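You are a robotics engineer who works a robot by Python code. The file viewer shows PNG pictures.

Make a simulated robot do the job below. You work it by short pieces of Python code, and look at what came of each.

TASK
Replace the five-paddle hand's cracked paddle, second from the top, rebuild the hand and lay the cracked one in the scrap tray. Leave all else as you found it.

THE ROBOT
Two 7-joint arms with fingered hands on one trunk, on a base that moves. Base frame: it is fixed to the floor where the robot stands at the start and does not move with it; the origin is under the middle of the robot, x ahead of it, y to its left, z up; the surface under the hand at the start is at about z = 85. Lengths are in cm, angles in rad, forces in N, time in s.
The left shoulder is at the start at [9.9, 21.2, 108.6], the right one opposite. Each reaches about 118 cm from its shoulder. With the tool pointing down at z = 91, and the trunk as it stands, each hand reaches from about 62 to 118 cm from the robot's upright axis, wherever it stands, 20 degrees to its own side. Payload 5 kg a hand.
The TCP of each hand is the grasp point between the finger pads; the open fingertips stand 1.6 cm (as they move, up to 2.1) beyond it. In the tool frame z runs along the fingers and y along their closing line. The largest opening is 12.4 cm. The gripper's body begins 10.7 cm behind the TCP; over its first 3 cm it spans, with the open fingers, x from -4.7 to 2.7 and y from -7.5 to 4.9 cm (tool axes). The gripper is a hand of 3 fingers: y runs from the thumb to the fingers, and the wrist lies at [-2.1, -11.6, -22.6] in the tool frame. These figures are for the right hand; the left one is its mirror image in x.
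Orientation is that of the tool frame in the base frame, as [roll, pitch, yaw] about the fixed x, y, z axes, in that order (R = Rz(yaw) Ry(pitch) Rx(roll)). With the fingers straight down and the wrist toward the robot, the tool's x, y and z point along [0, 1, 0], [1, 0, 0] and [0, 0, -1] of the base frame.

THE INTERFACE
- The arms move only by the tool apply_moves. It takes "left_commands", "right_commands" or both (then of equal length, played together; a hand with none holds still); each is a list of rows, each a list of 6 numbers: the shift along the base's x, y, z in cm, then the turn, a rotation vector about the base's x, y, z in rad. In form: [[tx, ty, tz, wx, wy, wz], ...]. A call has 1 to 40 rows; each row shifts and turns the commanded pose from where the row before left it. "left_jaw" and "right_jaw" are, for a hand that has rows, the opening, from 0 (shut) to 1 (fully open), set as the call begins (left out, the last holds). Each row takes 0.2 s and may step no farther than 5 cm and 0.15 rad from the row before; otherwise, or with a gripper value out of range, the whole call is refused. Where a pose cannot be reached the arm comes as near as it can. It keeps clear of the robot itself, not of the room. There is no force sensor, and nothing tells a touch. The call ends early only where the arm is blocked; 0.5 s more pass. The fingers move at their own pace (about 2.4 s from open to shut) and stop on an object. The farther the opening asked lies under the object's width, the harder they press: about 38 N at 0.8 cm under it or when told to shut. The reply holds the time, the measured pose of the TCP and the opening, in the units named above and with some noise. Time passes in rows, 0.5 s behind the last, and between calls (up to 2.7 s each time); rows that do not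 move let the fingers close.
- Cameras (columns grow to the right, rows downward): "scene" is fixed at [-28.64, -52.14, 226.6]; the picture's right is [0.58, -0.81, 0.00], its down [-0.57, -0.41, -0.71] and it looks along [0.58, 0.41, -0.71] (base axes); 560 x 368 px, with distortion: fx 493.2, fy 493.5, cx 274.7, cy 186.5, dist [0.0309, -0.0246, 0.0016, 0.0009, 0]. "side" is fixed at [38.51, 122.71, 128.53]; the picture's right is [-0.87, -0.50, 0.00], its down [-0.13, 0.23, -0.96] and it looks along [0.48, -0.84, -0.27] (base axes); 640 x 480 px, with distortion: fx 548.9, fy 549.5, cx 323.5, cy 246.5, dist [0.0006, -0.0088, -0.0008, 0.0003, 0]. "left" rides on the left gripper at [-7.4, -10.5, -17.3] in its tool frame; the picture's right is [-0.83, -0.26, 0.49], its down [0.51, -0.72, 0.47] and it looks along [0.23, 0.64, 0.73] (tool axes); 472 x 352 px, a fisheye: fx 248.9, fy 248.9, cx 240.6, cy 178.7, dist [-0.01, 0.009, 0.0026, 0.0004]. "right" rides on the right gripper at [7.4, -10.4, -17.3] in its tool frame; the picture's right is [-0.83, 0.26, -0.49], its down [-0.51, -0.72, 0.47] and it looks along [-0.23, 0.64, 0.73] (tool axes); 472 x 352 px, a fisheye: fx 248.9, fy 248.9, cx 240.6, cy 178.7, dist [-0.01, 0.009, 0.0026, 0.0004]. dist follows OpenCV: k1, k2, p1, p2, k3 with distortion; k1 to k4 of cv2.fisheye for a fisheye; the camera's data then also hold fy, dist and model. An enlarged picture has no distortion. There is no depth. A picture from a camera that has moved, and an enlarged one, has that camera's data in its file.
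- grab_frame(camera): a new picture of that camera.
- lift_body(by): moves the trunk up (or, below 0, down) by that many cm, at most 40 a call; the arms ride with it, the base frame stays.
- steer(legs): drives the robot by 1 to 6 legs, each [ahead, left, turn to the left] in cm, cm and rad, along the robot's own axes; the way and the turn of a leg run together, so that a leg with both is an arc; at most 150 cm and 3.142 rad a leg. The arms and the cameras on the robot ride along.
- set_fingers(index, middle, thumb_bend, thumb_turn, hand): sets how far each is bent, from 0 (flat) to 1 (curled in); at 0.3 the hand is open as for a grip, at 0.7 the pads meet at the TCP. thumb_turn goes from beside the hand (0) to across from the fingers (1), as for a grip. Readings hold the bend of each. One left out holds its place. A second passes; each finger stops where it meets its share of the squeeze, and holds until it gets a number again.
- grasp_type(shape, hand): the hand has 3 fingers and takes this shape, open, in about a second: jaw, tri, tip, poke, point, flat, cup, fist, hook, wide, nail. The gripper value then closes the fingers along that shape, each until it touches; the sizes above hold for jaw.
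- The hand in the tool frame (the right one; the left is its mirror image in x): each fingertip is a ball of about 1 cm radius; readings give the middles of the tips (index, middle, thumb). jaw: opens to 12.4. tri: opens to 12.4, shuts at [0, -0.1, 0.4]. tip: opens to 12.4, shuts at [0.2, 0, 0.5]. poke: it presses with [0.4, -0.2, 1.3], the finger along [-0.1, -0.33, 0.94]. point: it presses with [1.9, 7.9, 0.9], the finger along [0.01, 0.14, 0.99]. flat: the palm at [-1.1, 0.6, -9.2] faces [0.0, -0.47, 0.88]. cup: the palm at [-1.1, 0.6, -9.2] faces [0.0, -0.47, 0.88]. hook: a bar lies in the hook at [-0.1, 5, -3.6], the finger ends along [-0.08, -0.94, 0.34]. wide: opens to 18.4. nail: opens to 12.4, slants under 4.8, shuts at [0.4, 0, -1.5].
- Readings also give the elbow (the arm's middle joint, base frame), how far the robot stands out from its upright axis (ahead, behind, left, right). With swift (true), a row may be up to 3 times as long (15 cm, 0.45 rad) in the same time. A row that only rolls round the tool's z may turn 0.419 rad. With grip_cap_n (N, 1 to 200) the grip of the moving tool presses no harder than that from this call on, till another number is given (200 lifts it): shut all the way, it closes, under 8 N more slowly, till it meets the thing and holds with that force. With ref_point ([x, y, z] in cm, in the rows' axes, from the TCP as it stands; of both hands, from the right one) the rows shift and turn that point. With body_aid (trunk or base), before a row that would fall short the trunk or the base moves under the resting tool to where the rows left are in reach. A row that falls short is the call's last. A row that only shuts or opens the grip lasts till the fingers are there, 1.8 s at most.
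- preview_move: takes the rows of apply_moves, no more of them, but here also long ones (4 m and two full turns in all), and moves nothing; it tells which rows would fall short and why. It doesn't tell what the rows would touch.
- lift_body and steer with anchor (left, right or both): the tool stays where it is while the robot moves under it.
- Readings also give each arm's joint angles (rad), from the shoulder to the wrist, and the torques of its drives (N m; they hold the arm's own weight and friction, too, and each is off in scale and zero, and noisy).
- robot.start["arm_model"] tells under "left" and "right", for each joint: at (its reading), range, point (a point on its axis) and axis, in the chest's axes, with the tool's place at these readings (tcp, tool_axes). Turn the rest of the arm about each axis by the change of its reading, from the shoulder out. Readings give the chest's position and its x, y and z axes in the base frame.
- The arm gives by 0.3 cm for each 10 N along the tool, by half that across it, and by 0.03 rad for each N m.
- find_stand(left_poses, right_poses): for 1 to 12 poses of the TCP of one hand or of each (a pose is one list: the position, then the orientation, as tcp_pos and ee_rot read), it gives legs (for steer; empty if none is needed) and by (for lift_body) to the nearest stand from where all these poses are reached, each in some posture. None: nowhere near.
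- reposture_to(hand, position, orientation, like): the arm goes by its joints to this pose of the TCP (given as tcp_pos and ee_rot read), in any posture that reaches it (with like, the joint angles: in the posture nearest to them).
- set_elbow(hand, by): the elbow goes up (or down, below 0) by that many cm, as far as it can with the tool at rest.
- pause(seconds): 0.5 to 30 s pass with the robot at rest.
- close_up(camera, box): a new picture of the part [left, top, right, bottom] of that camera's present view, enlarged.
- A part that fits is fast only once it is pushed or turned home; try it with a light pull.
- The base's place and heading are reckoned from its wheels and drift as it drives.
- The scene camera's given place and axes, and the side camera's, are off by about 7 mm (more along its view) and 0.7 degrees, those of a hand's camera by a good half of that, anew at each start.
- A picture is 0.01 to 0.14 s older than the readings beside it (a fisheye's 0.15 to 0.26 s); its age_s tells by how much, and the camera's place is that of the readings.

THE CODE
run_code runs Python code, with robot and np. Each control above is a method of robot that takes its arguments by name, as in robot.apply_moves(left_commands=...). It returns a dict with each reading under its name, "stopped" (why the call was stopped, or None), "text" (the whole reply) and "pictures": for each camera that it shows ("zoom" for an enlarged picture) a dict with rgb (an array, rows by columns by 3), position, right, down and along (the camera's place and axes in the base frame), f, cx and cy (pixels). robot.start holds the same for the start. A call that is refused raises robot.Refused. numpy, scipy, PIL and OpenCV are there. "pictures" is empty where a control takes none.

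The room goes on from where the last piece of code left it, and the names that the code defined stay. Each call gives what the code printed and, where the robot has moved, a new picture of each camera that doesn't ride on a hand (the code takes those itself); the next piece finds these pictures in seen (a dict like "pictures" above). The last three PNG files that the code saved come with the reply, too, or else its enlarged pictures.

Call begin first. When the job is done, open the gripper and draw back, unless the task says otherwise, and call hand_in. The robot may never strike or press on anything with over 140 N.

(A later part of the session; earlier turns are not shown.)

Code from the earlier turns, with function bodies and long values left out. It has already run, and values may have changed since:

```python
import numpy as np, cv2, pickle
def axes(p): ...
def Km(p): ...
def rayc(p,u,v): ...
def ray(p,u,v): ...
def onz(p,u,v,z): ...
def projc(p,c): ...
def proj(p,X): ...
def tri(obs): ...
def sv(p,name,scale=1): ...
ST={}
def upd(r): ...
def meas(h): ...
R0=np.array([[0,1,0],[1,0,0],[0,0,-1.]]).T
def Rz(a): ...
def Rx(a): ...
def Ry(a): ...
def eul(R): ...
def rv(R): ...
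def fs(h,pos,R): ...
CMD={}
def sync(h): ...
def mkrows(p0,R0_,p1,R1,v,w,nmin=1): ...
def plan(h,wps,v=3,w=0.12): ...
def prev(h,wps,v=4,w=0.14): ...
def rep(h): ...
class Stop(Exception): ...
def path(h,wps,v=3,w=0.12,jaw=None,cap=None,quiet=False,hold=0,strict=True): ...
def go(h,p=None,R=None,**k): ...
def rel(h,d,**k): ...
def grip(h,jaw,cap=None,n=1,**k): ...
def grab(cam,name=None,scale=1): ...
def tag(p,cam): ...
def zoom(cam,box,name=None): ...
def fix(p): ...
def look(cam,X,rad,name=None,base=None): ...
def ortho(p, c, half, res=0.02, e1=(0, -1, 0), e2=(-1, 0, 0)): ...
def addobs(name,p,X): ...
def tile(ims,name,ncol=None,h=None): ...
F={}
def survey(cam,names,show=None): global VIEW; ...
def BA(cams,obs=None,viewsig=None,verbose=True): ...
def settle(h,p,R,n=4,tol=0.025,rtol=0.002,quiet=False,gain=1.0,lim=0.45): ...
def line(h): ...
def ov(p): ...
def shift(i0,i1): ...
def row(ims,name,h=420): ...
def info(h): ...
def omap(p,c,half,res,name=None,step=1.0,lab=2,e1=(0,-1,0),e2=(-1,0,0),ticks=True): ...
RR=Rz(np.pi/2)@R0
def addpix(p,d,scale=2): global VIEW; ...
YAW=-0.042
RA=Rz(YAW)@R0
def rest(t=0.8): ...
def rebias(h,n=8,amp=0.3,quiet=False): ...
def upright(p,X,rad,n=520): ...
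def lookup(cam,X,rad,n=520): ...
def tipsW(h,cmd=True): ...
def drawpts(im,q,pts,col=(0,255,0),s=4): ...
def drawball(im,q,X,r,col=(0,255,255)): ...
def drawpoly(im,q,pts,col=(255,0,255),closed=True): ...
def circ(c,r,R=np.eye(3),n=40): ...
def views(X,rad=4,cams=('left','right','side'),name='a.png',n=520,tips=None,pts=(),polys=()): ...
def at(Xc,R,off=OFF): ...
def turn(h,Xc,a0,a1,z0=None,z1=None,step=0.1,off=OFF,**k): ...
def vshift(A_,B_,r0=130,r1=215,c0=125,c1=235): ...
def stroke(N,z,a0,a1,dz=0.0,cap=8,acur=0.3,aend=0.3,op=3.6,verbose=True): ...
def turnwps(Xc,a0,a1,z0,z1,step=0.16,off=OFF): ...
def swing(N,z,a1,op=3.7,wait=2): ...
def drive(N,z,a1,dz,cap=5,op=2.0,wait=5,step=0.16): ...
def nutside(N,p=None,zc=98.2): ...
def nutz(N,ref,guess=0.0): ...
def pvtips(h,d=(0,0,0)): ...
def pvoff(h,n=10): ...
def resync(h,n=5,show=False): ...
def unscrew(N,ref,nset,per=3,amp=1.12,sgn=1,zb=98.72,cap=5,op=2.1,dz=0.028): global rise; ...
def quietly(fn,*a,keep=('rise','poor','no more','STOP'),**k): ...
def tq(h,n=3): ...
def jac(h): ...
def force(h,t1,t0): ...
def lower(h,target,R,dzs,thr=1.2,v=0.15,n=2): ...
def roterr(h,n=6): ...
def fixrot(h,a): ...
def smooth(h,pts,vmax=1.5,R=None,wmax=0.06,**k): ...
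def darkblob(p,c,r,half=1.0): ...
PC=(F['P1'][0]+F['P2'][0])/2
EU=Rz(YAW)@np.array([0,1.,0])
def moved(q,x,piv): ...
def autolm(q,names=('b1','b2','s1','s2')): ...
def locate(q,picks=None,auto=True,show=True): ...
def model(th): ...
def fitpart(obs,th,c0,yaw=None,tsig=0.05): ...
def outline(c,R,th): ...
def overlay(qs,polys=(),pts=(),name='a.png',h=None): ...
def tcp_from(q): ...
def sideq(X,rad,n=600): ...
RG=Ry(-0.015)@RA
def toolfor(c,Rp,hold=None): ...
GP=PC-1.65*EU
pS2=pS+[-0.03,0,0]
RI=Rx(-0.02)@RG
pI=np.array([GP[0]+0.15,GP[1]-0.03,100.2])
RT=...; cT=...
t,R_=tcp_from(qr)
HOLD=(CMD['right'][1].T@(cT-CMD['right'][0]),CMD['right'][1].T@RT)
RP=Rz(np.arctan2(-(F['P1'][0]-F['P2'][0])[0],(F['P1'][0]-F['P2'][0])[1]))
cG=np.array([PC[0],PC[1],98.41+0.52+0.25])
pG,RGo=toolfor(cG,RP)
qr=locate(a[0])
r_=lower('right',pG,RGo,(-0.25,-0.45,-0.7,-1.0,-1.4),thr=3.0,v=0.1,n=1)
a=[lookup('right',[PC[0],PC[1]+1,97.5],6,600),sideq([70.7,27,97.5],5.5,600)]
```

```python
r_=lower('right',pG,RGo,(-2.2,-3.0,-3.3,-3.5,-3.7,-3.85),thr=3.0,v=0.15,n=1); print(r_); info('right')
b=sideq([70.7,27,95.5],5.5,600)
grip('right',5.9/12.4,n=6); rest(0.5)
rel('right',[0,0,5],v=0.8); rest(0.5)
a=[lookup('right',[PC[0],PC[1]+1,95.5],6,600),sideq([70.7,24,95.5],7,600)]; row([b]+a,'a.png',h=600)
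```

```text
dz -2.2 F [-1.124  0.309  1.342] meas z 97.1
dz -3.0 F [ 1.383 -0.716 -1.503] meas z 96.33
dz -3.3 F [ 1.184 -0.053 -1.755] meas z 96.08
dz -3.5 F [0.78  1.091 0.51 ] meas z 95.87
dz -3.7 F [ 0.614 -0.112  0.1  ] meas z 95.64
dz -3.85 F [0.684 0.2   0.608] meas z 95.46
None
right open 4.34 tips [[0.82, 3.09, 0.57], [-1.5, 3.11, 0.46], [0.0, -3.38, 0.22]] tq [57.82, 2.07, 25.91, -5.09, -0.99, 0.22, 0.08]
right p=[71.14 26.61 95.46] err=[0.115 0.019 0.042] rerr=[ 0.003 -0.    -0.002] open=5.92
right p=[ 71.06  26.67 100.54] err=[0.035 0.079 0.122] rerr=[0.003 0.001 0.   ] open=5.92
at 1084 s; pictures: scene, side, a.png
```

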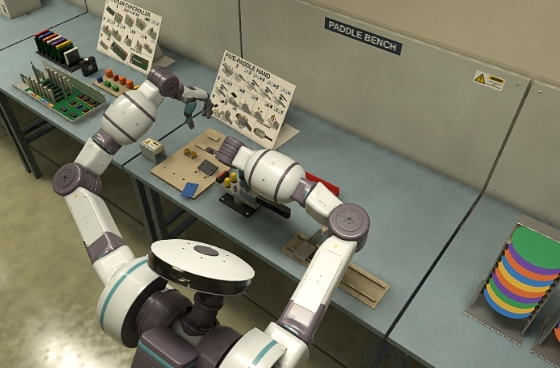

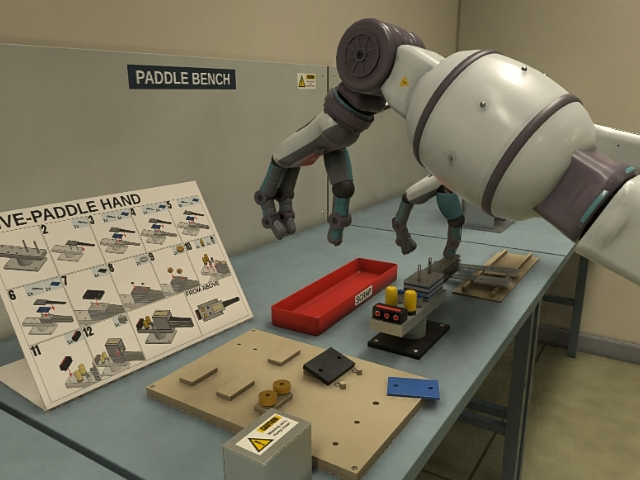

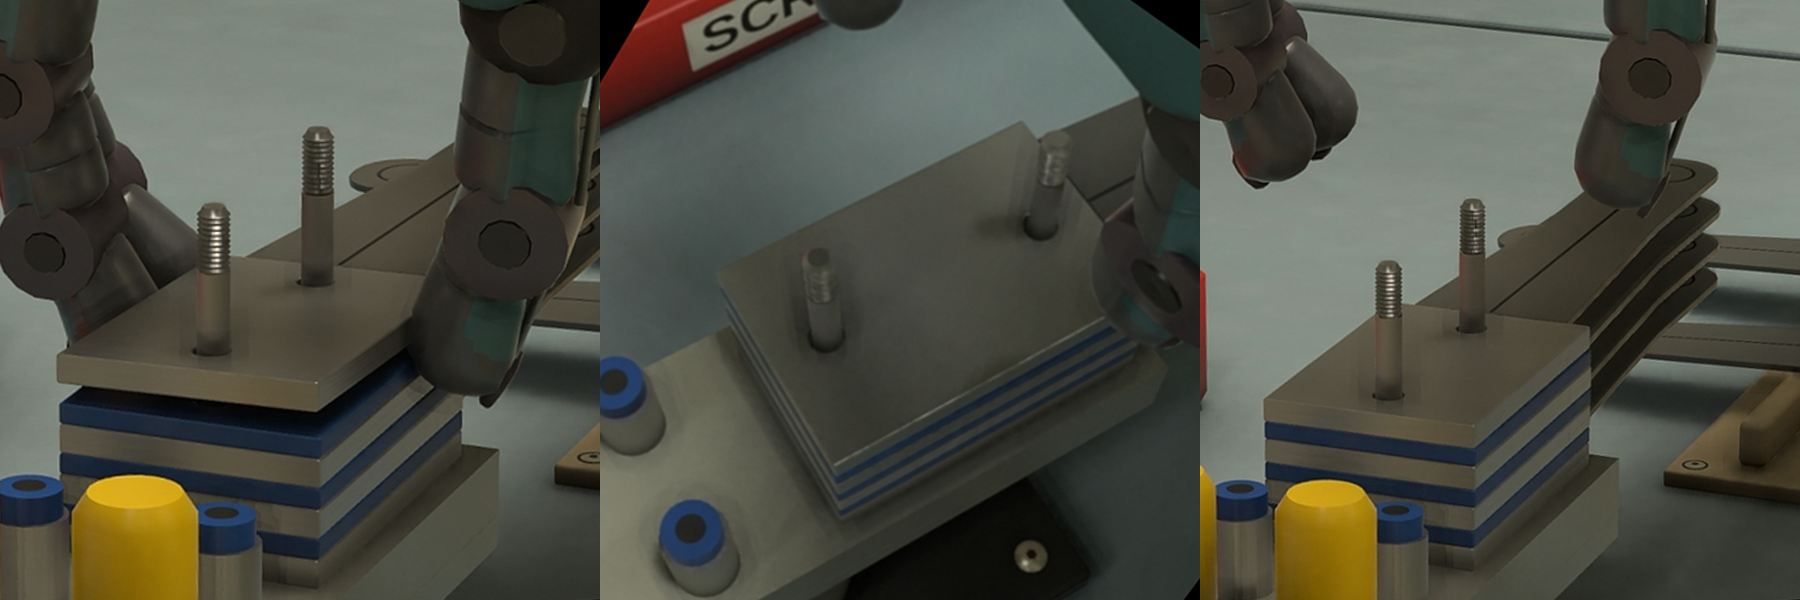

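```python
path('right',[([71,26,106],RG),([78,8,106],Rz(1.0)@R0),([82,9,100],RR)])
go('left',[70,64,101],RA,jaw=0.55); rest()
f=grab('left'); M1=look('left',[64,52,86.6],7,base=f); M1b=look('left',[75,55,86.6],7,base=f)
go('left',[80,65,100],RA); rest()
f=grab('left'); M2b=look('left',[75,55,86.6],7,base=f)
go('left',[62,60,100],RA); rest()
f=grab('left'); M2=look('left',[64,52,86.6],7,base=f)
row([omap(M1,[63.5,51.5,86.9],(6,6),0.02,lab=1),omap(M2,[63.5,51.5,86.9],(6,6),0.02,lab=1),omap(M2,[63.5,51.5,86.5],(6,6),0.02,lab=1)],'a.png',h=601)
row([omap(M1b,[76,55.5,86.65],(6,6),0.02,lab=1),omap(M2b,[76,55.5,86.65],(6,6),0.02,lab=1)],'b.png',h=601)
```

```text
right p=[ 82.04   9.11 100.02] err=[0.04 0.11 0.02] rerr=[-0.001 -0.003 -0.002] open=5.93
left p=[ 70.1   63.95 100.96] err=[ 0.1  -0.05 -0.04] rerr=[ 0.002 -0.001  0.   ] open=6.63
left p=[ 79.92  65.06 100.  ] err=[-0.08  0.06  0.  ] rerr=[0.001 0.005 0.001] open=6.64
left p=[62.31 60.01 99.99] err=[ 0.31  0.01 -0.01] rerr=[ 0.003 -0.003  0.   ] open=6.64
at 1095 s; pictures: scene, side, a.png, b.png
```

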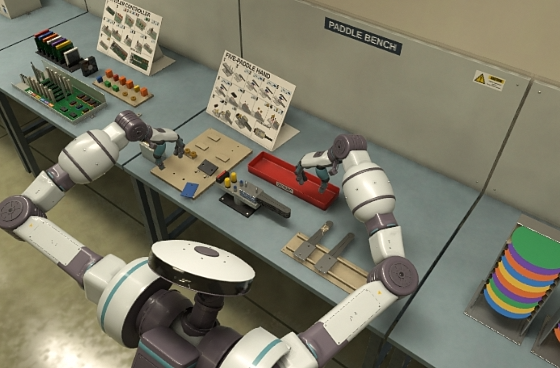

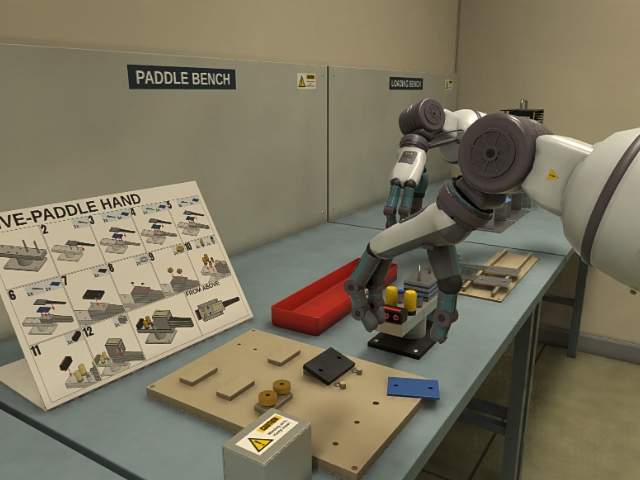

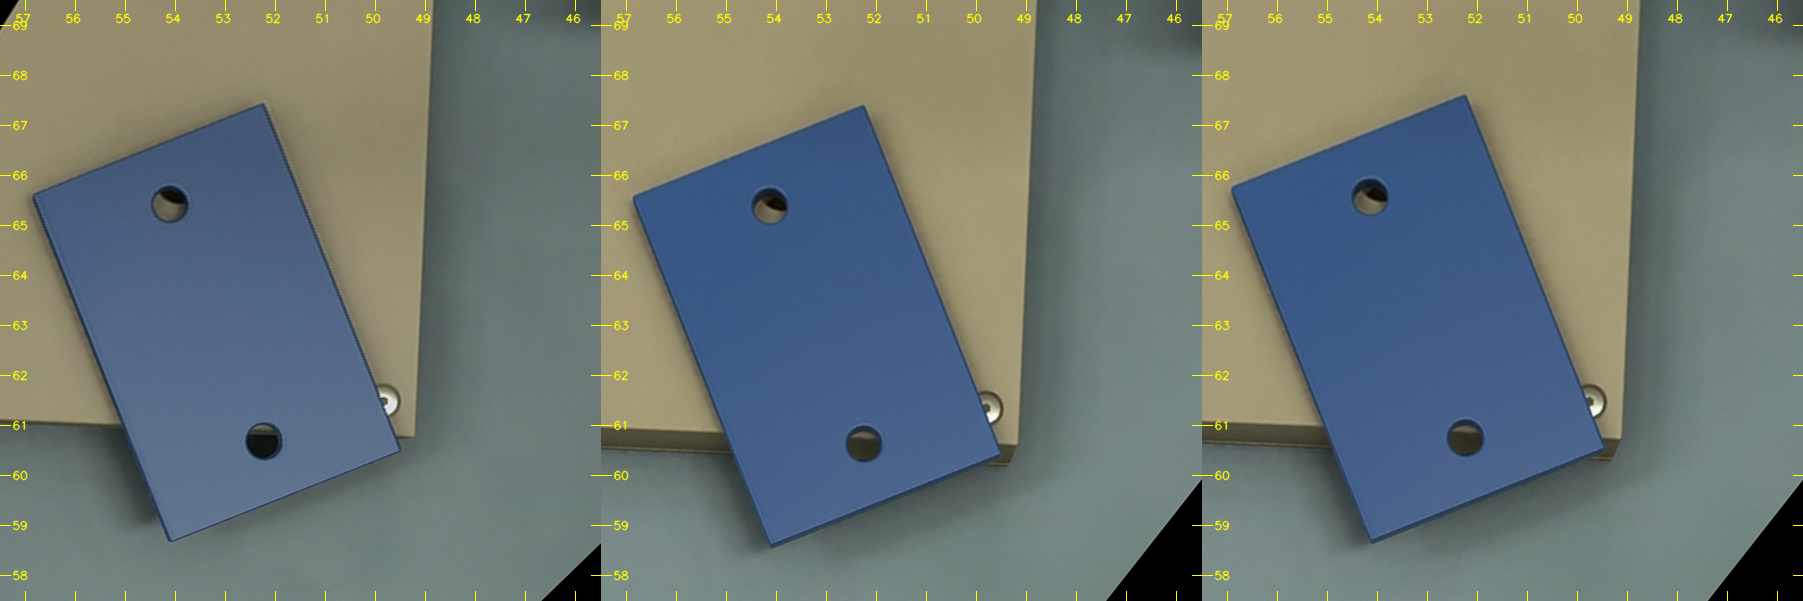

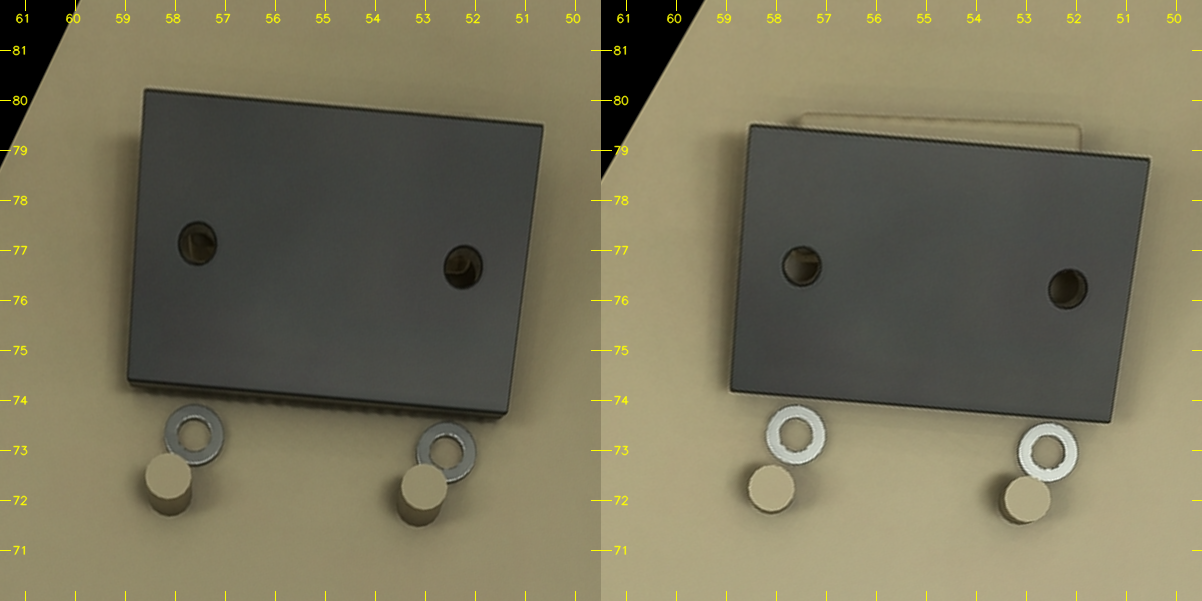

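```python
sc0=np.array([63.05,53.17,86.9]); ang0=np.radians(21.6)
CORN=np.array([60.75,49.17,86.9]); ang1=np.pi/4+YAW
def Rs_(ang): return Rz(ang-np.pi/2)@Ry(-0.015)@R0
def ax(ang): return np.array([np.cos(ang),np.sin(ang),0])
sc1=CORN+1.25*ax(ang1); DEL=0.5
p0_=sc0+DEL*ax(ang0); p1_=sc1+DEL*ax(ang1); print(p0_,p1_)
print(prev('left',[([p0_[0],p0_[1],96],Rs_(ang0)),([p0_[0],p0_[1],88.2],None),([p1_[0],p1_[1],88.2],Rs_(ang1)),([p1_[0]-1,p1_[1]-1,87],None)],v=20,w=1))
go('left',[p0_[0],p0_[1],96],Rs_(ang0),jaw=5.7/12.4); resync('left',10,True)
go('left',[p0_[0],p0_[1],89.2],None,v=1); rest(0.6); print(ST['left_elbow']); info('left')
views(sc0+[0,0,0.6],7,cams=('left','side','scene'),tips='left');
```

```text
[63.515 53.354 86.9  ] [62.038 50.354 86.9  ]
every row is in reach
left fingertips at the last pose, as now bent (base frame): [[63.3, 45.6, 86.6], [65.1, 47.2, 86.6], [58.1, 52.7, 86.7]]
left p=[63.58 53.45 96.05] err=[0.065 0.096 0.05 ] rerr=[ 0.    -0.005 -0.003] open=5.68
resync left [0.011 0.115 0.036]
left p=[63.5  53.32 89.1 ] err=[-0.015 -0.034 -0.1  ] rerr=[-0.001 -0.002 -0.001] open=5.68
[17.35, 68.71, 107.62]
left open 5.68 tips [[-0.9, 3.83, 0.44], [1.61, 3.92, 0.49], [0.02, -3.97, 0.32]] tq [18.13, 15.2, 18.39, 3.52, 0.99, 0.53, -0.04]
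at 1100 s; pictures: scene, side, a.png
```

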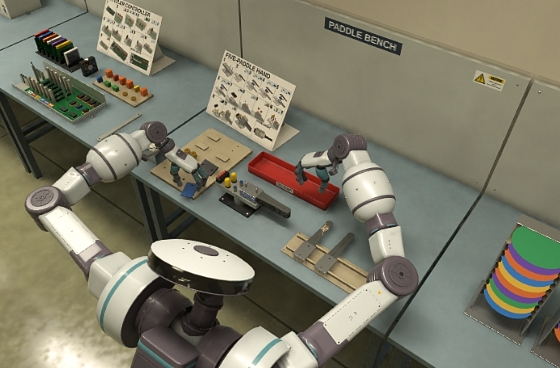

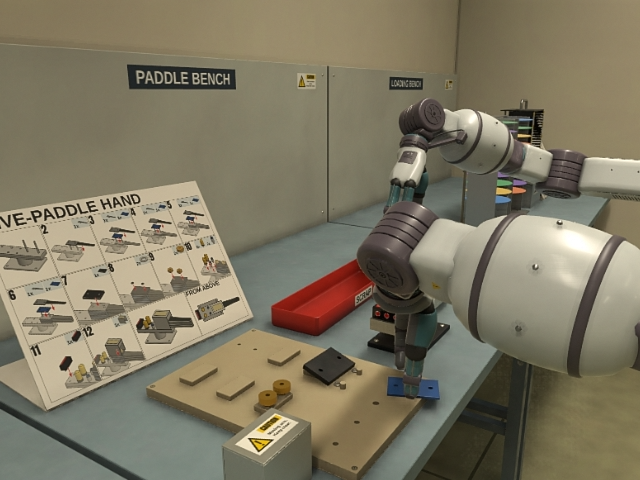

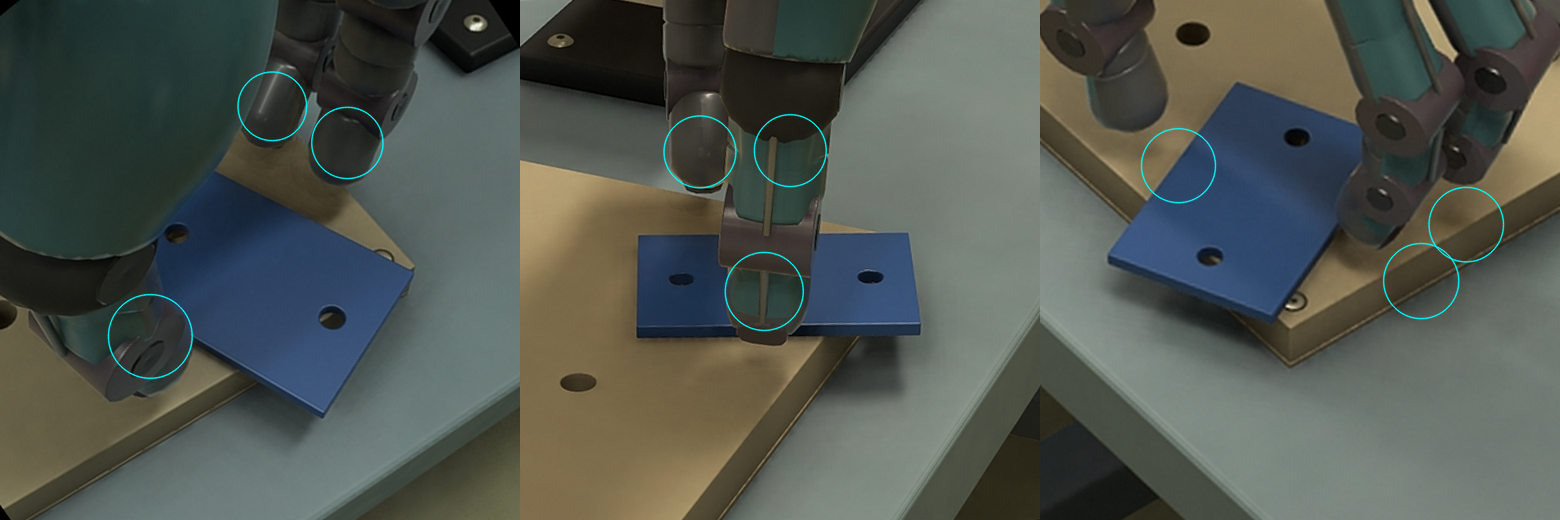

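```python
dz=lower('left',[p0_[0],p0_[1],88.0],Rs_(ang0),(0.5,0.3,0.15,0.0,-0.12,-0.24,-0.36),thr=1.2,n=2); print(dz)
ZT=88.0+dz+0.15
go('left',[p0_[0],p0_[1],ZT],None,v=0.1); T0=tq('left',2)
grip('left',3.2/12.4,cap=3,n=10); print(force('left',tq('left',2),T0)); info('left')
views(sc0+[0,0,0.3],6,cams=('left','side','scene'));
```

```text
dz 0.5 F [ 0.242 -0.115 -0.093] meas z 88.53
dz 0.3 F [ 0.316 -0.165 -0.254] meas z 88.42
dz 0.15 F [ 0.047 -0.125  0.221] meas z 88.36
dz 0.0 F [ 0.574 -0.146  2.982] meas z 88.31
0.0
left p=[63.49 53.37 88.32] err=[-0.025  0.016  0.17 ] rerr=[ 0.004 -0.002 -0.002] open=5.64
left p=[63.49 53.35 88.36] err=[-0.025 -0.004  0.21 ] rerr=[ 0.001 -0.003 -0.004] open=3.38
[ 0.67  -0.787  1.626]
left open 3.38 tips [[-0.74, 2.22, 0.51], [1.57, 2.5, 0.49], [-0.1, -2.68, 0.3]] tq [16.36, 16.14, 17.13, 3.22, 0.58, 0.4, -0.11]
at 1113 s; pictures: scene, side, a.png
```

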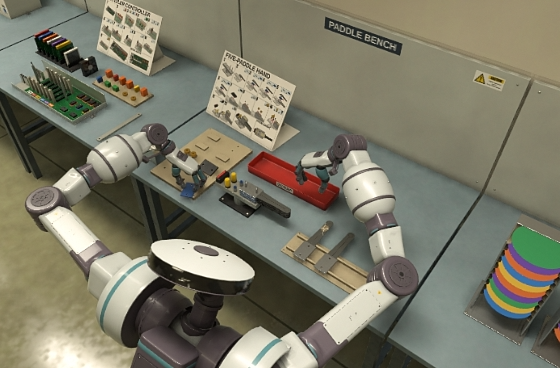

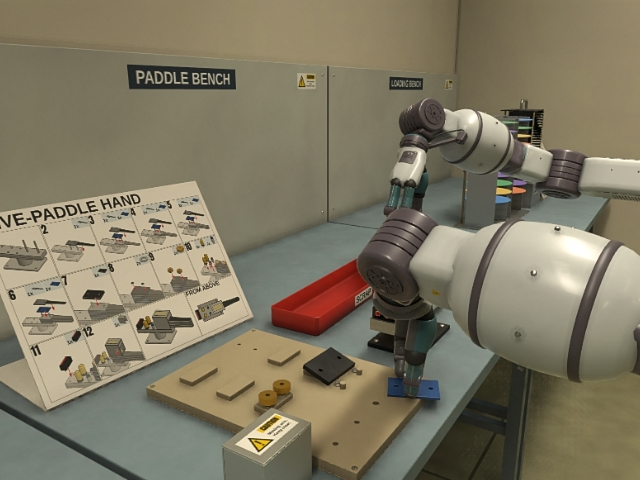

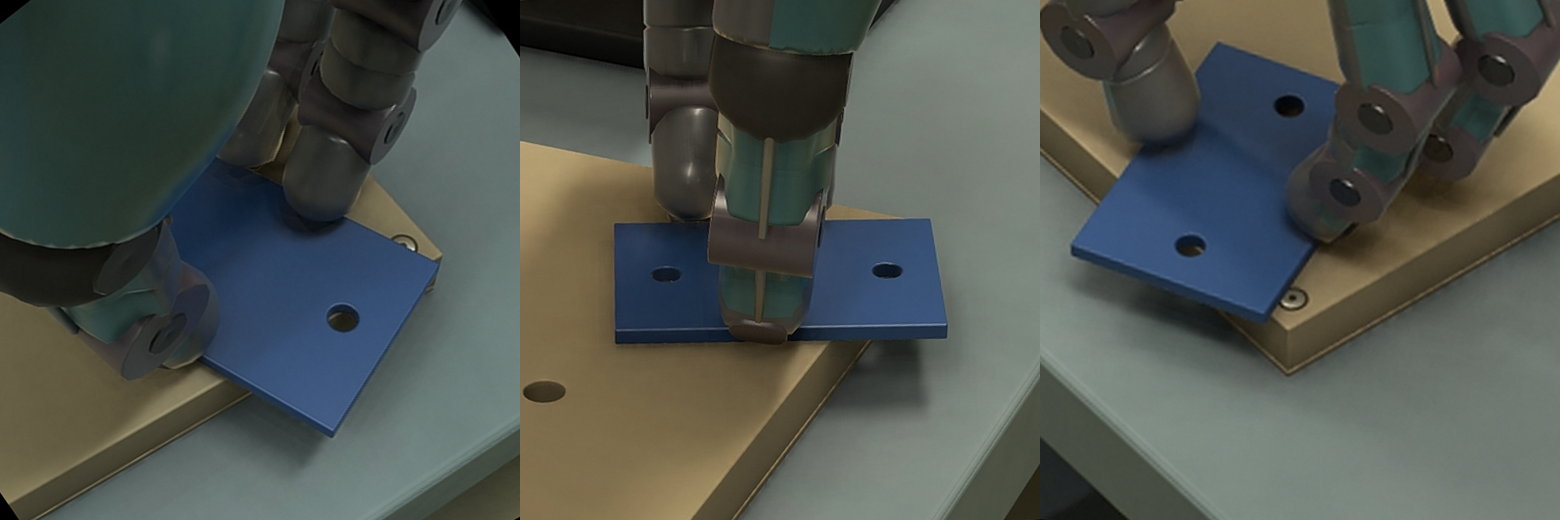

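```python
def slide(s0,s1,n=12):
    wps=[]
    for i in range(1,n+1):
        s=s0+(s1-s0)*i/n; an=ang0+(ang1-ang0)*s; c_=sc0+(sc1-sc0)*s+DEL*ax(an); wps.append(([c_[0],c_[1],ZT],Rs_(an)))
    path('left',wps)
slide(0,0.5); print(force('left',tq('left',2),T0)); info('left')
def spout(c,an,z=86.9): return outline(np.array([c[0],c[1],z]),Rz(an-np.pi/2),0.4)[:1]
views(sc0+[0,-1,0.3],6,cams=('left','side','scene'),polys=spout((sc0+sc1)/2,(ang0+ang1)/2));
```

```text
left p=[62.74 51.87 88.28] err=[-0.044  0.011  0.13 ] rerr=[ 0.002  0.005 -0.007] open=3.35
[0.115 0.453 4.181]
left open 3.35 tips [[-0.83, 2.09, 0.4], [1.57, 2.5, 0.49], [0.06, -2.7, 0.34]] tq [13.74, 15.88, 16.14, 3.46, 0.62, 0.46, -0.14]
at 1117 s; pictures: scene, side, a.png
```

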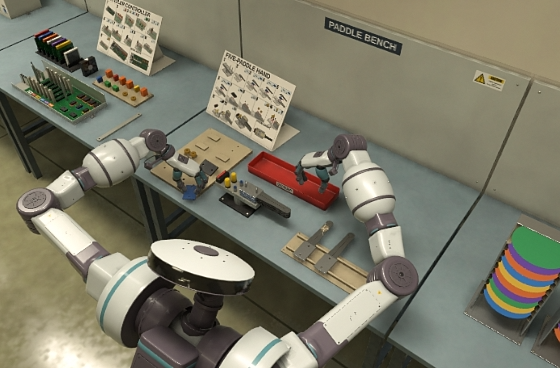

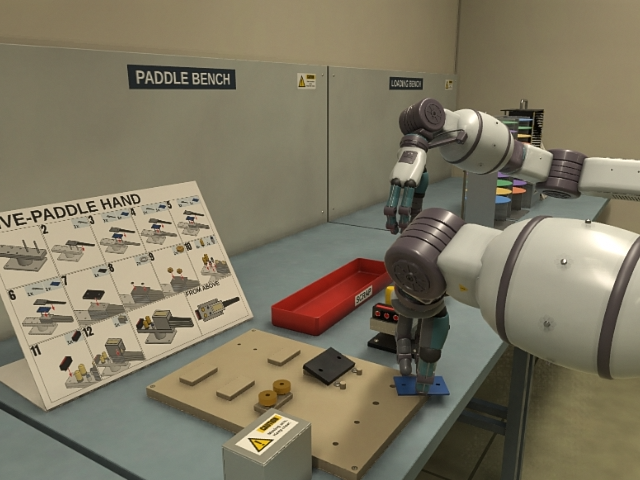

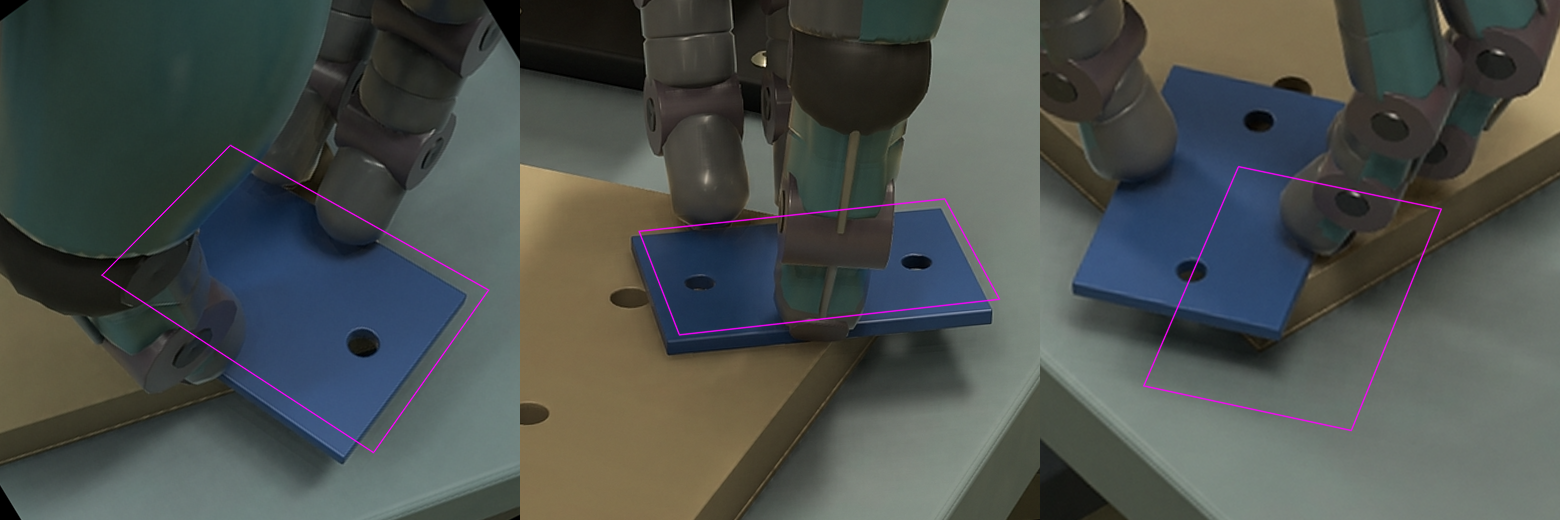

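```python
ZT+=0.04
slide(0.5,1.03); print(force('left',tq('left',2),T0)); info('left')
grip('left',5.7/12.4,n=6); rel('left',[0,0,5],v=0.6); rest(0.7)
f=grab('left'); M3=look('left',sc1,6,base=f)
im=omap(M3,[62,50.5,86.9],(6,6),0.018,lab=1); row([im,lookup('side',sc1,6,667),lookup('scene',sc1,8,667)],'a.png',h=620)
```

```text
left p=[61.95 50.22 88.32] err=[-0.043 -0.044  0.13 ] rerr=[-0.002  0.001 -0.002] open=3.31
[-1.98   0.029  3.952]
left open 3.31 tips [[-0.82, 2.14, 0.5], [1.57, 2.5, 0.49], [-0.02, -2.72, 0.32]] tq [12.82, 16.17, 17.03, 2.79, 0.43, 0.85, -0.05]
left p=[62.1  50.23 88.21] err=[ 0.107 -0.034  0.02 ] rerr=[-0.003  0.    -0.002] open=5.59
left p=[62.15 50.38 93.44] err=[0.157 0.116 0.25 ] rerr=[-0.003  0.    -0.002] open=5.59
at 1125 s; pictures: scene, side, a.png
```

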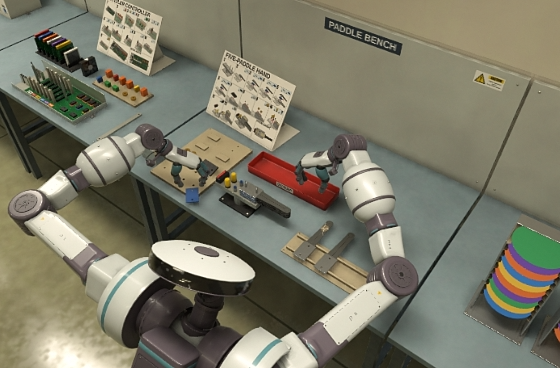

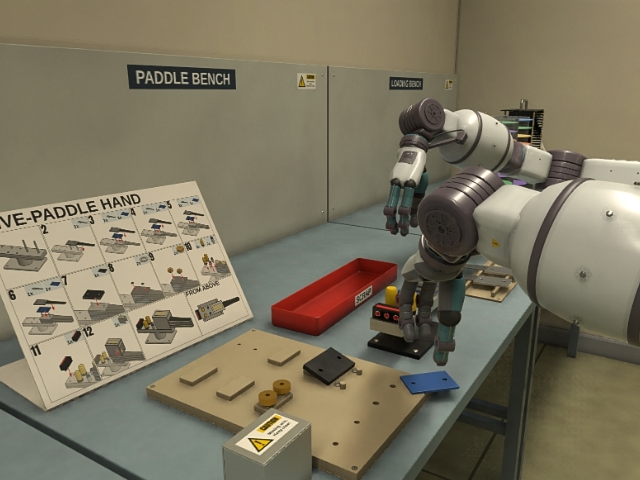

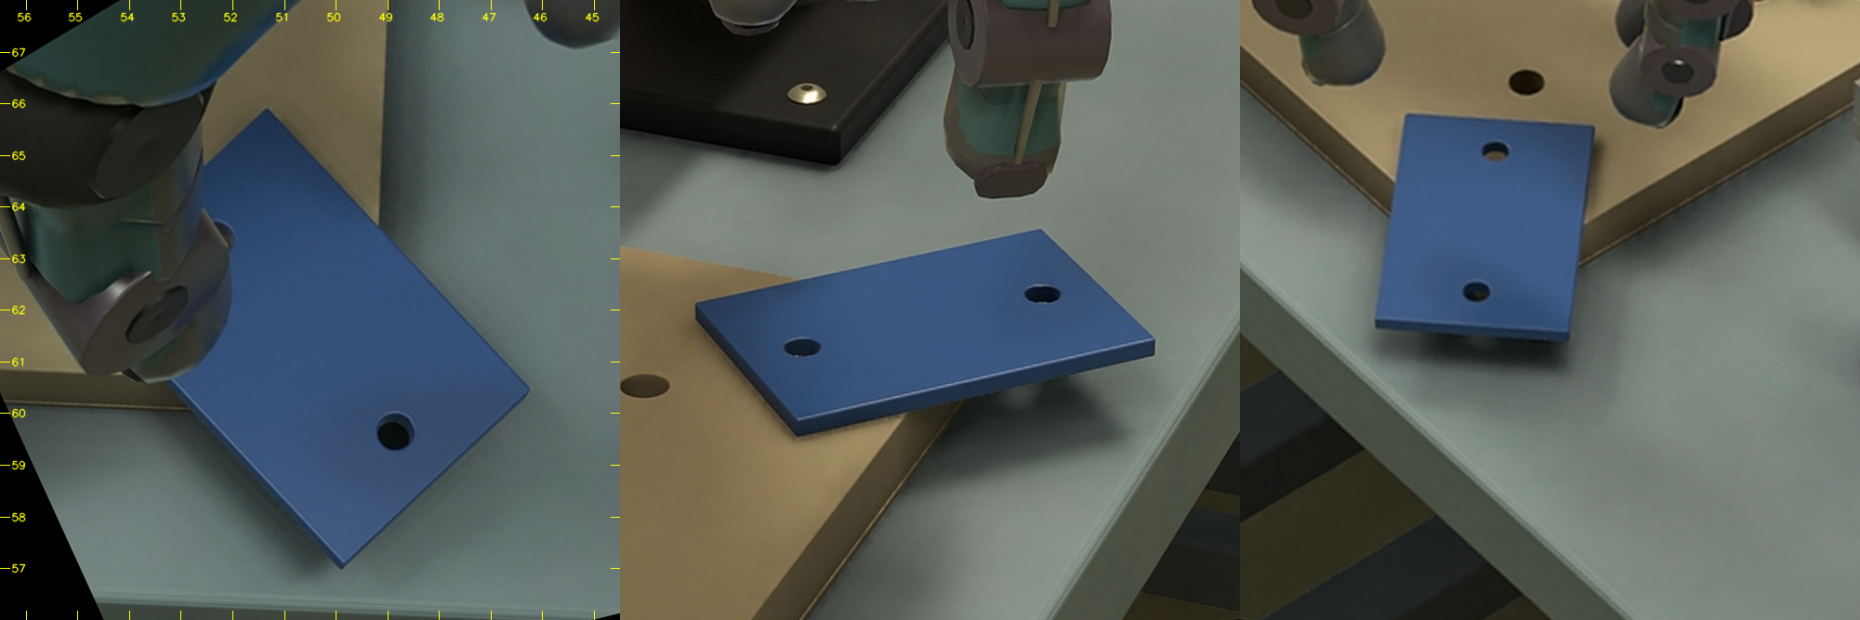

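```python
an=np.radians(42.7); sc2=np.array([61.45,50.6,86.9]); lat=np.array([-np.sin(an),np.cos(an),0])
g_=sc2-1.1*ax(an); Rg=Rs_(an)
go('left',[g_[0],g_[1],90],Rg,jaw=6.4/12.4,v=1); resync('left',10,True); go('left',[g_[0],g_[1],88.6],Rg,v=0.5)
print(lower('left',[g_[0],g_[1],87.05],Rg,(0.9,0.4,0.0),thr=1.5,v=0.2,n=1)); T0=tq('left',1)
g2=g_-0.55*lat; go('left',[g2[0],g2[1],87.05],Rg,v=0.1,jaw=5.6/12.4)
grip('left',0,cap=6,n=8); print(force('left',tq('left',1),T0)); info('left')
LB=[190,180,315,300]
a=zoom('left',LB); b=lookup('side',sc2,6,520)
rel('left',[0,0,0.8],v=0.15); rest(0.5); info('left')
c_=zoom('left',LB); d_=lookup('side',sc2,6,520)
row([a,c_,b,d_],'a.png',h=460)
```

```text
left p=[60.44 49.91 89.87] err=[-0.202  0.056 -0.13 ] rerr=[ 0.     0.002 -0.002] open=6.33
resync left [0.001 0.077 0.038]
left p=[60.63 49.77 88.62] err=[-0.012 -0.084  0.02 ] rerr=[-0.001  0.003 -0.002] open=6.33
dz 0.9 F [ 0.015 -0.136  0.072] meas z 87.93
dz 0.4 F [ 0.268 -0.142 -0.055] meas z 87.48
dz 0.0 F [ 0.09  -0.081 -0.155] meas z 87.17
None
left p=[60.94 49.55 87.08] err=[-0.075  0.1    0.03 ] rerr=[-0.001  0.003 -0.002] open=5.66
left p=[60.94 49.55 87.07] err=[-0.075  0.1    0.02 ] rerr=[ 0.     0.002 -0.002] open=4.66
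[-0.186  0.199  0.35 ]
left open 4.66 tips [[-0.87, 3.24, 0.54], [1.56, 3.21, 0.49], [-0.01, -3.35, 0.31]] tq [13.76, 18.01, 18.01, 2.01, 0.64, 0.99, -0.09]
left p=[60.92 49.32 88.01] err=[-0.095 -0.13   0.16 ] rerr=[ 0.     0.002 -0.002] open=4.66
left open 4.66 tips [[-0.87, 3.24, 0.54], [1.56, 3.21, 0.49], [-0.01, -3.35, 0.31]] tq [13.25, 18.22, 18.35, 1.91, 0.64, 1.0, -0.04]
at 1139 s; pictures: scene, side, a.png
```

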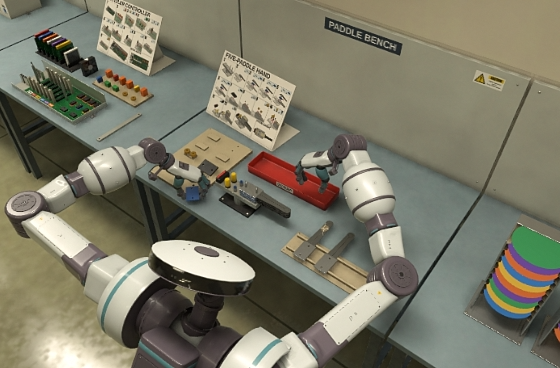

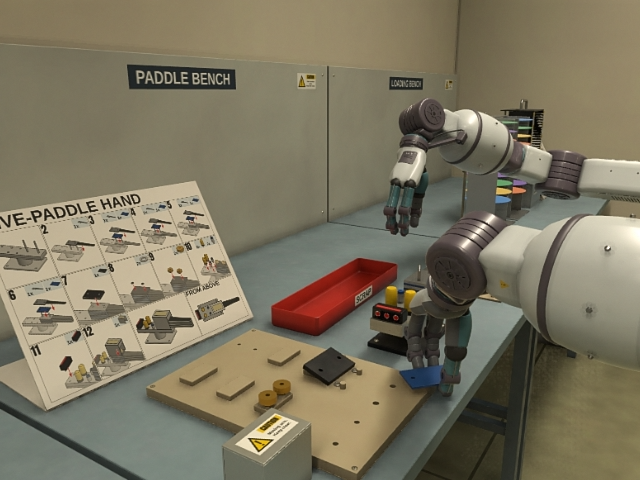

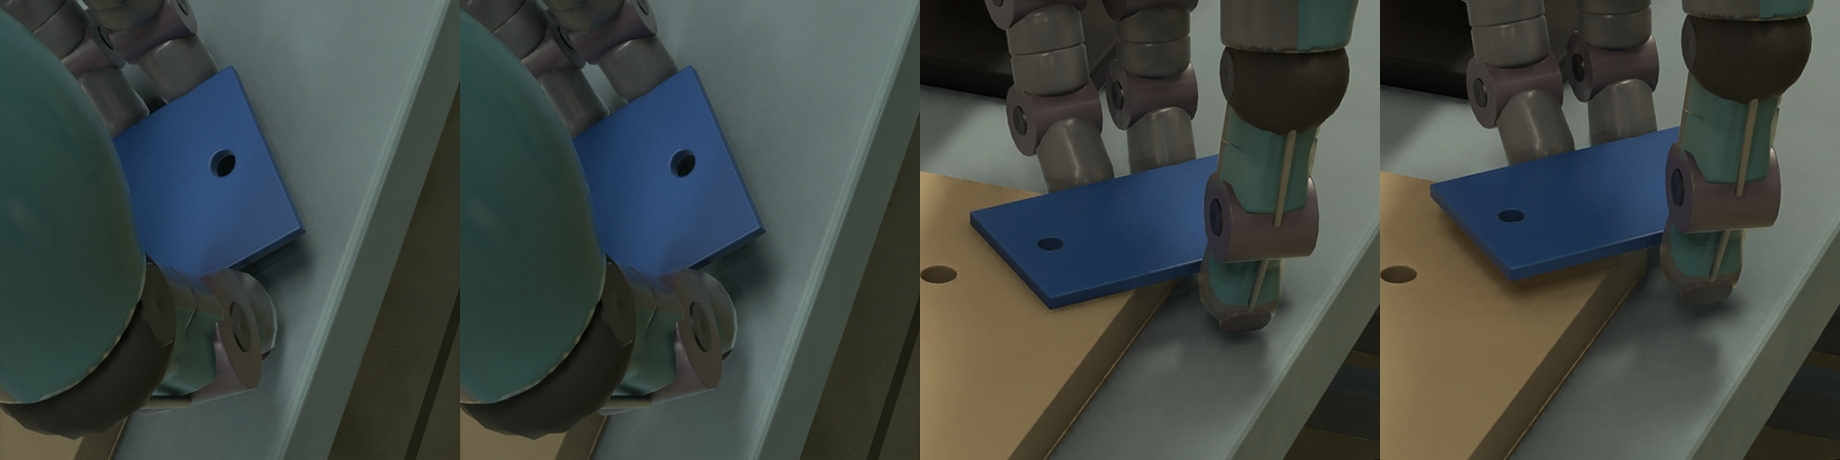

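```python
pL=PC-1.1*EU+[0.05,0,0]; pL[2]=99.7
rel('left',[0,0,1.5],v=0.7,quiet=True)
smooth('left',[[64,52,97],[69,44,100.5],pL+[0,0,0.5]],vmax=2.4,R=[Rz(-0.6)@Ry(-0.015)@R0,Rz(-0.2)@RG,RG],wmax=0.11); resync('left',5,True)
go('left',pL,RG,v=0.5); rest(0.6); info('left')
X_=[PC[0],PC[1],98]
a=[lookup('left',[PC[0],PC[1]-1,98],6.5,800),lookup('right',X_,5.5,800),sideq(X_,5.5,800)]
row(a[:2],'a.png',h=800); sv(a[2],'b.png')
```

```text
left p=[ 70.88  27.05 100.13] err=[-0.01  -0.075 -0.07 ] rerr=[-0.001  0.003  0.002] open=4.64
resync left [-0.044 -0.022 -0.042]
left p=[70.84 27.05 99.71] err=[-0.05  -0.075  0.01 ] rerr=[-0.002  0.007 -0.003] open=4.64
left open 4.65 tips [[-0.87, 3.24, 0.54], [1.56, 3.21, 0.49], [-0.02, -3.41, 0.3]] tq [26.48, 6.13, 16.92, 1.73, -0.92, 1.06, -0.07]
at 1147 s; pictures: scene, side, a.png, b.png
```

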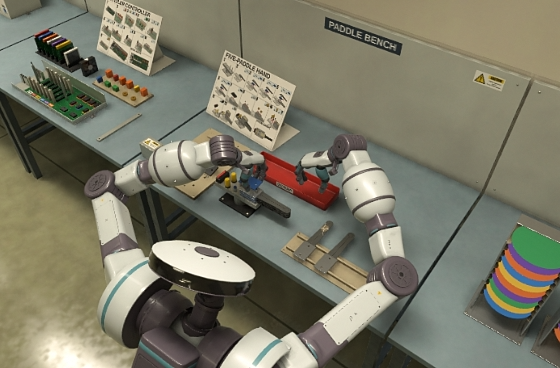

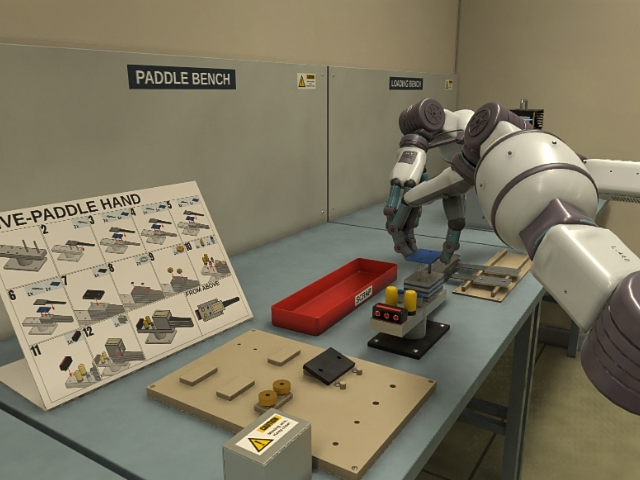

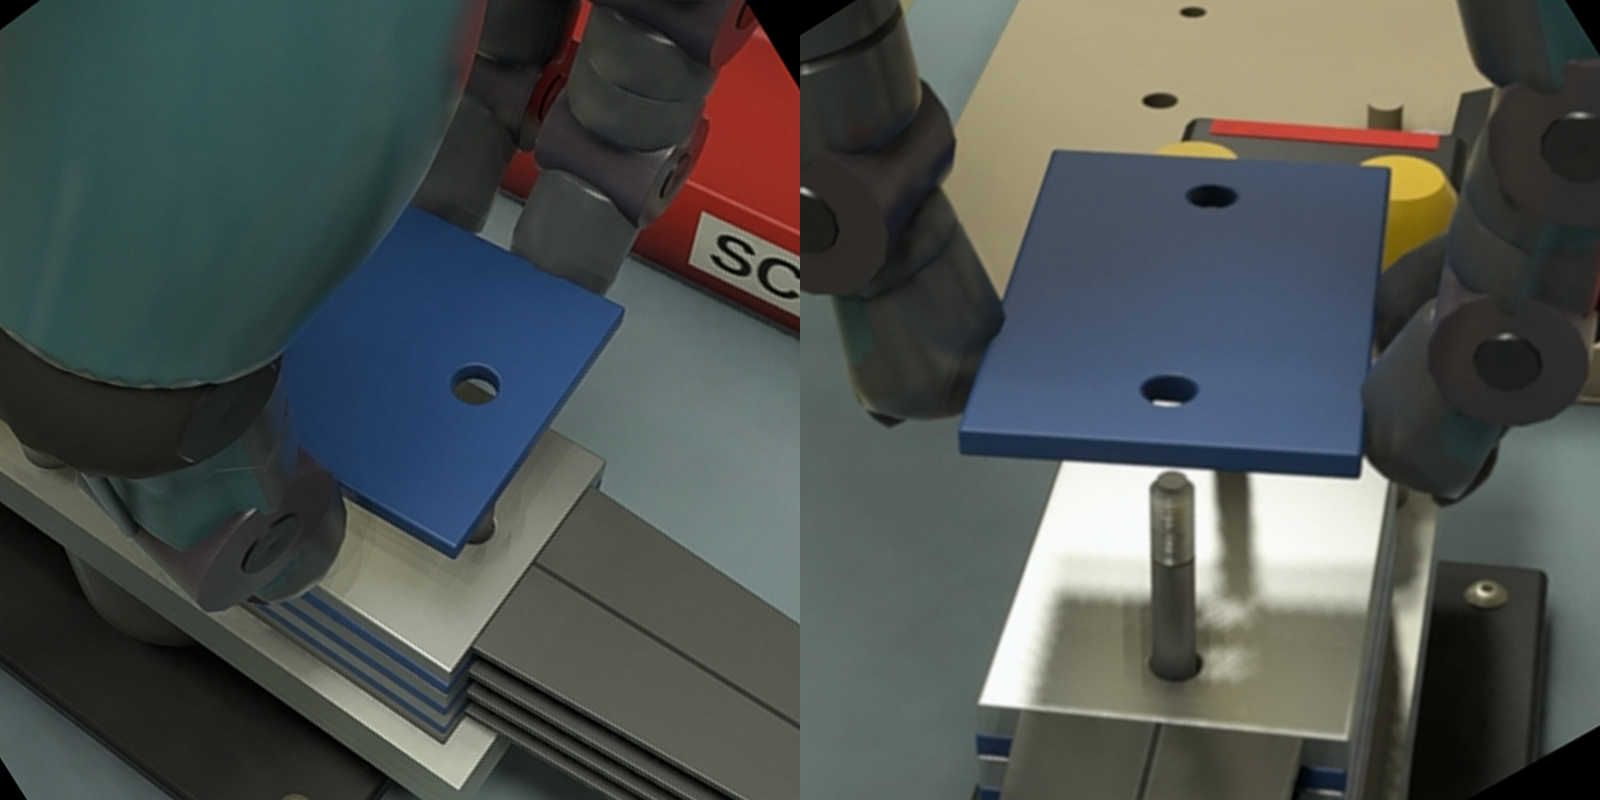

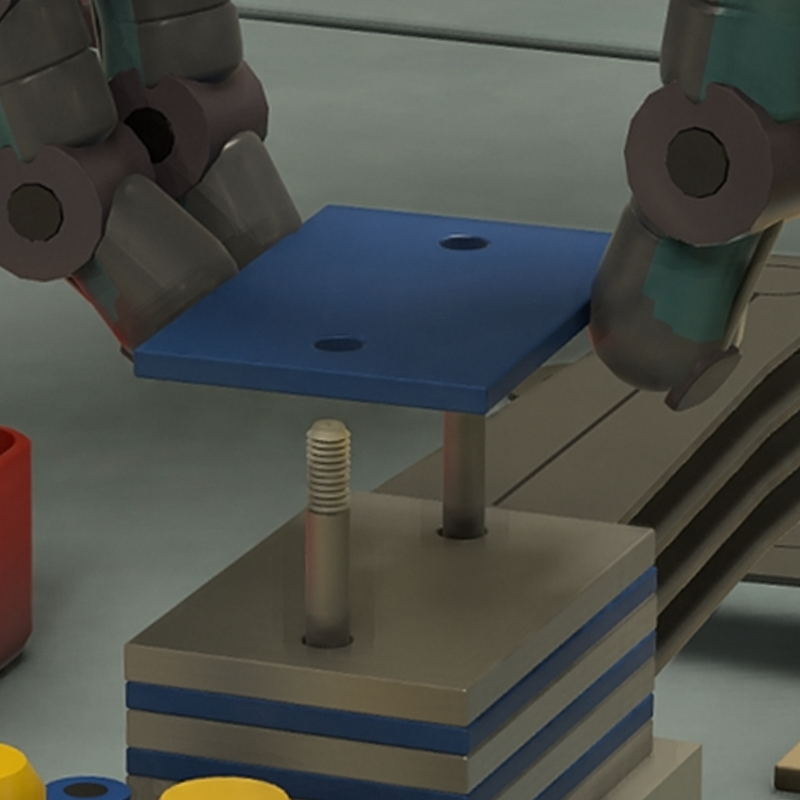

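```python
def setlayer(z):
    M=model(0.5)
    for k in 'ABCD': F['n'+k]=[np.array([PC[0],PC[1],z])+RP@np.array(M[k]),0]
    F['h1']=[np.r_[F['P1'][0][:2],z],0]; F['h2']=[np.r_[F['P2'][0][:2],z],0]
setlayer(95.35)
ql=locate(a[0],dict(dC=(465,788),botC=(445,742),nB=(606,461),nC=(451,671)),auto=False)
qr=locate(a[1],dict(P2=(372,480),nB=(550,738),nC=(179,704),h2=(375,665)),auto=False)
print(proj(a[2],F['P1'][0]),proj(a[2],F['nA'][0]),proj(a[2],F['nD'][0]),proj(a[2],F['nC'][0]))
cT,RT=fitpart([(ql,dict(B=(624,309),C=(457,546),c=(457,559),H2=(476,384))),(qr,dict(D=(253,150),A=(590,168),B=(559,457),b=(558,478),C=(160,430),c=(160,453),H1=(412,196),H2=(370,390))),(a[2],dict(A=(134,352),a=(134,376),D=(486,387),d=(486,415),B=(329,205),H1=(339,344),H2=(465,242)))],0.38,[PC[0],PC[1],99.6])
HOLD=(CMD['left'][1].T@(cT-CMD['left'][0]),CMD['left'][1].T@RT); print(HOLD[0])
cG=np.array([PC[0],PC[1],98.41+0.38+0.25]); pG,RGo=toolfor(cG,RP); print(pG,rv(RGo@CMD['left'][1].T))
go('left',pG+[0,0,0.3],RGo,v=0.3,w=0.02); go('left',pG,RGo,v=0.2); rest(0.6)
RFIX=qr['shift']
def rightq(X,rad,n):
    q=lookup('right',X,rad,n); return moved(q,RFIX,np.array([70.9,28.2,97.0]))
overlay([rightq(X_,5.5,800),sideq(X_,5.5,800)],outline(cG,RP,0.38),pts=[F['P1'][0],F['P2'][0],F['h2'][0]])
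```

```text
left camera shift [-0.07   0.059 -0.009] [ 2.917  1.719 -3.033] {'dC': [-0.06, -0.0], 'botC': [0.04, 0.0], 'nB': [0.01, -0.0], 'nC': [0.02, -0.0]}
right camera shift [-0.056 -0.023 -0.005] [-0.488  4.788 -3.291] {'P2': [0.02, -0.01], 'nB': [-0.02, 0.01], 'nC': [-0.01, -0.01], 'h2': [0.01, 0.0]}
[329.172 422.929] [128.208 643.14 ] [468.621 687.716] [655.18  525.463]
part centre [70.742 28.41  99.634] rot (mrad) [-6.193  1.794 36.873] resid [0.01 0.05 0.06 0.01 0.07 0.03 0.03 0.03 0.01 0.04 0.05 0.01 0.05 0.05 0.03 0.03 0.04 0.03 0.02]
   H1 underside [70.754 30.957 99.238] from post tip [-0.236  0.186  0.82 ]
   H2 underside [70.728 25.857 99.27 ] from post tip [-0.054  0.18   0.86 ]
[ 1.277 -0.203  0.064]
[70.988 26.935 99.098] [ 0.006 -0.002 -0.036]
left p=[71.08 26.85 99.41] err=[ 0.092 -0.085  0.012] rerr=[-0.003  0.001  0.002] open=4.65
left p=[71.07 26.89 99.23] err=[ 0.082 -0.045  0.132] rerr=[-0.003  0.001  0.002] open=4.65
at 1149 s; pictures: scene, side, a.png
```

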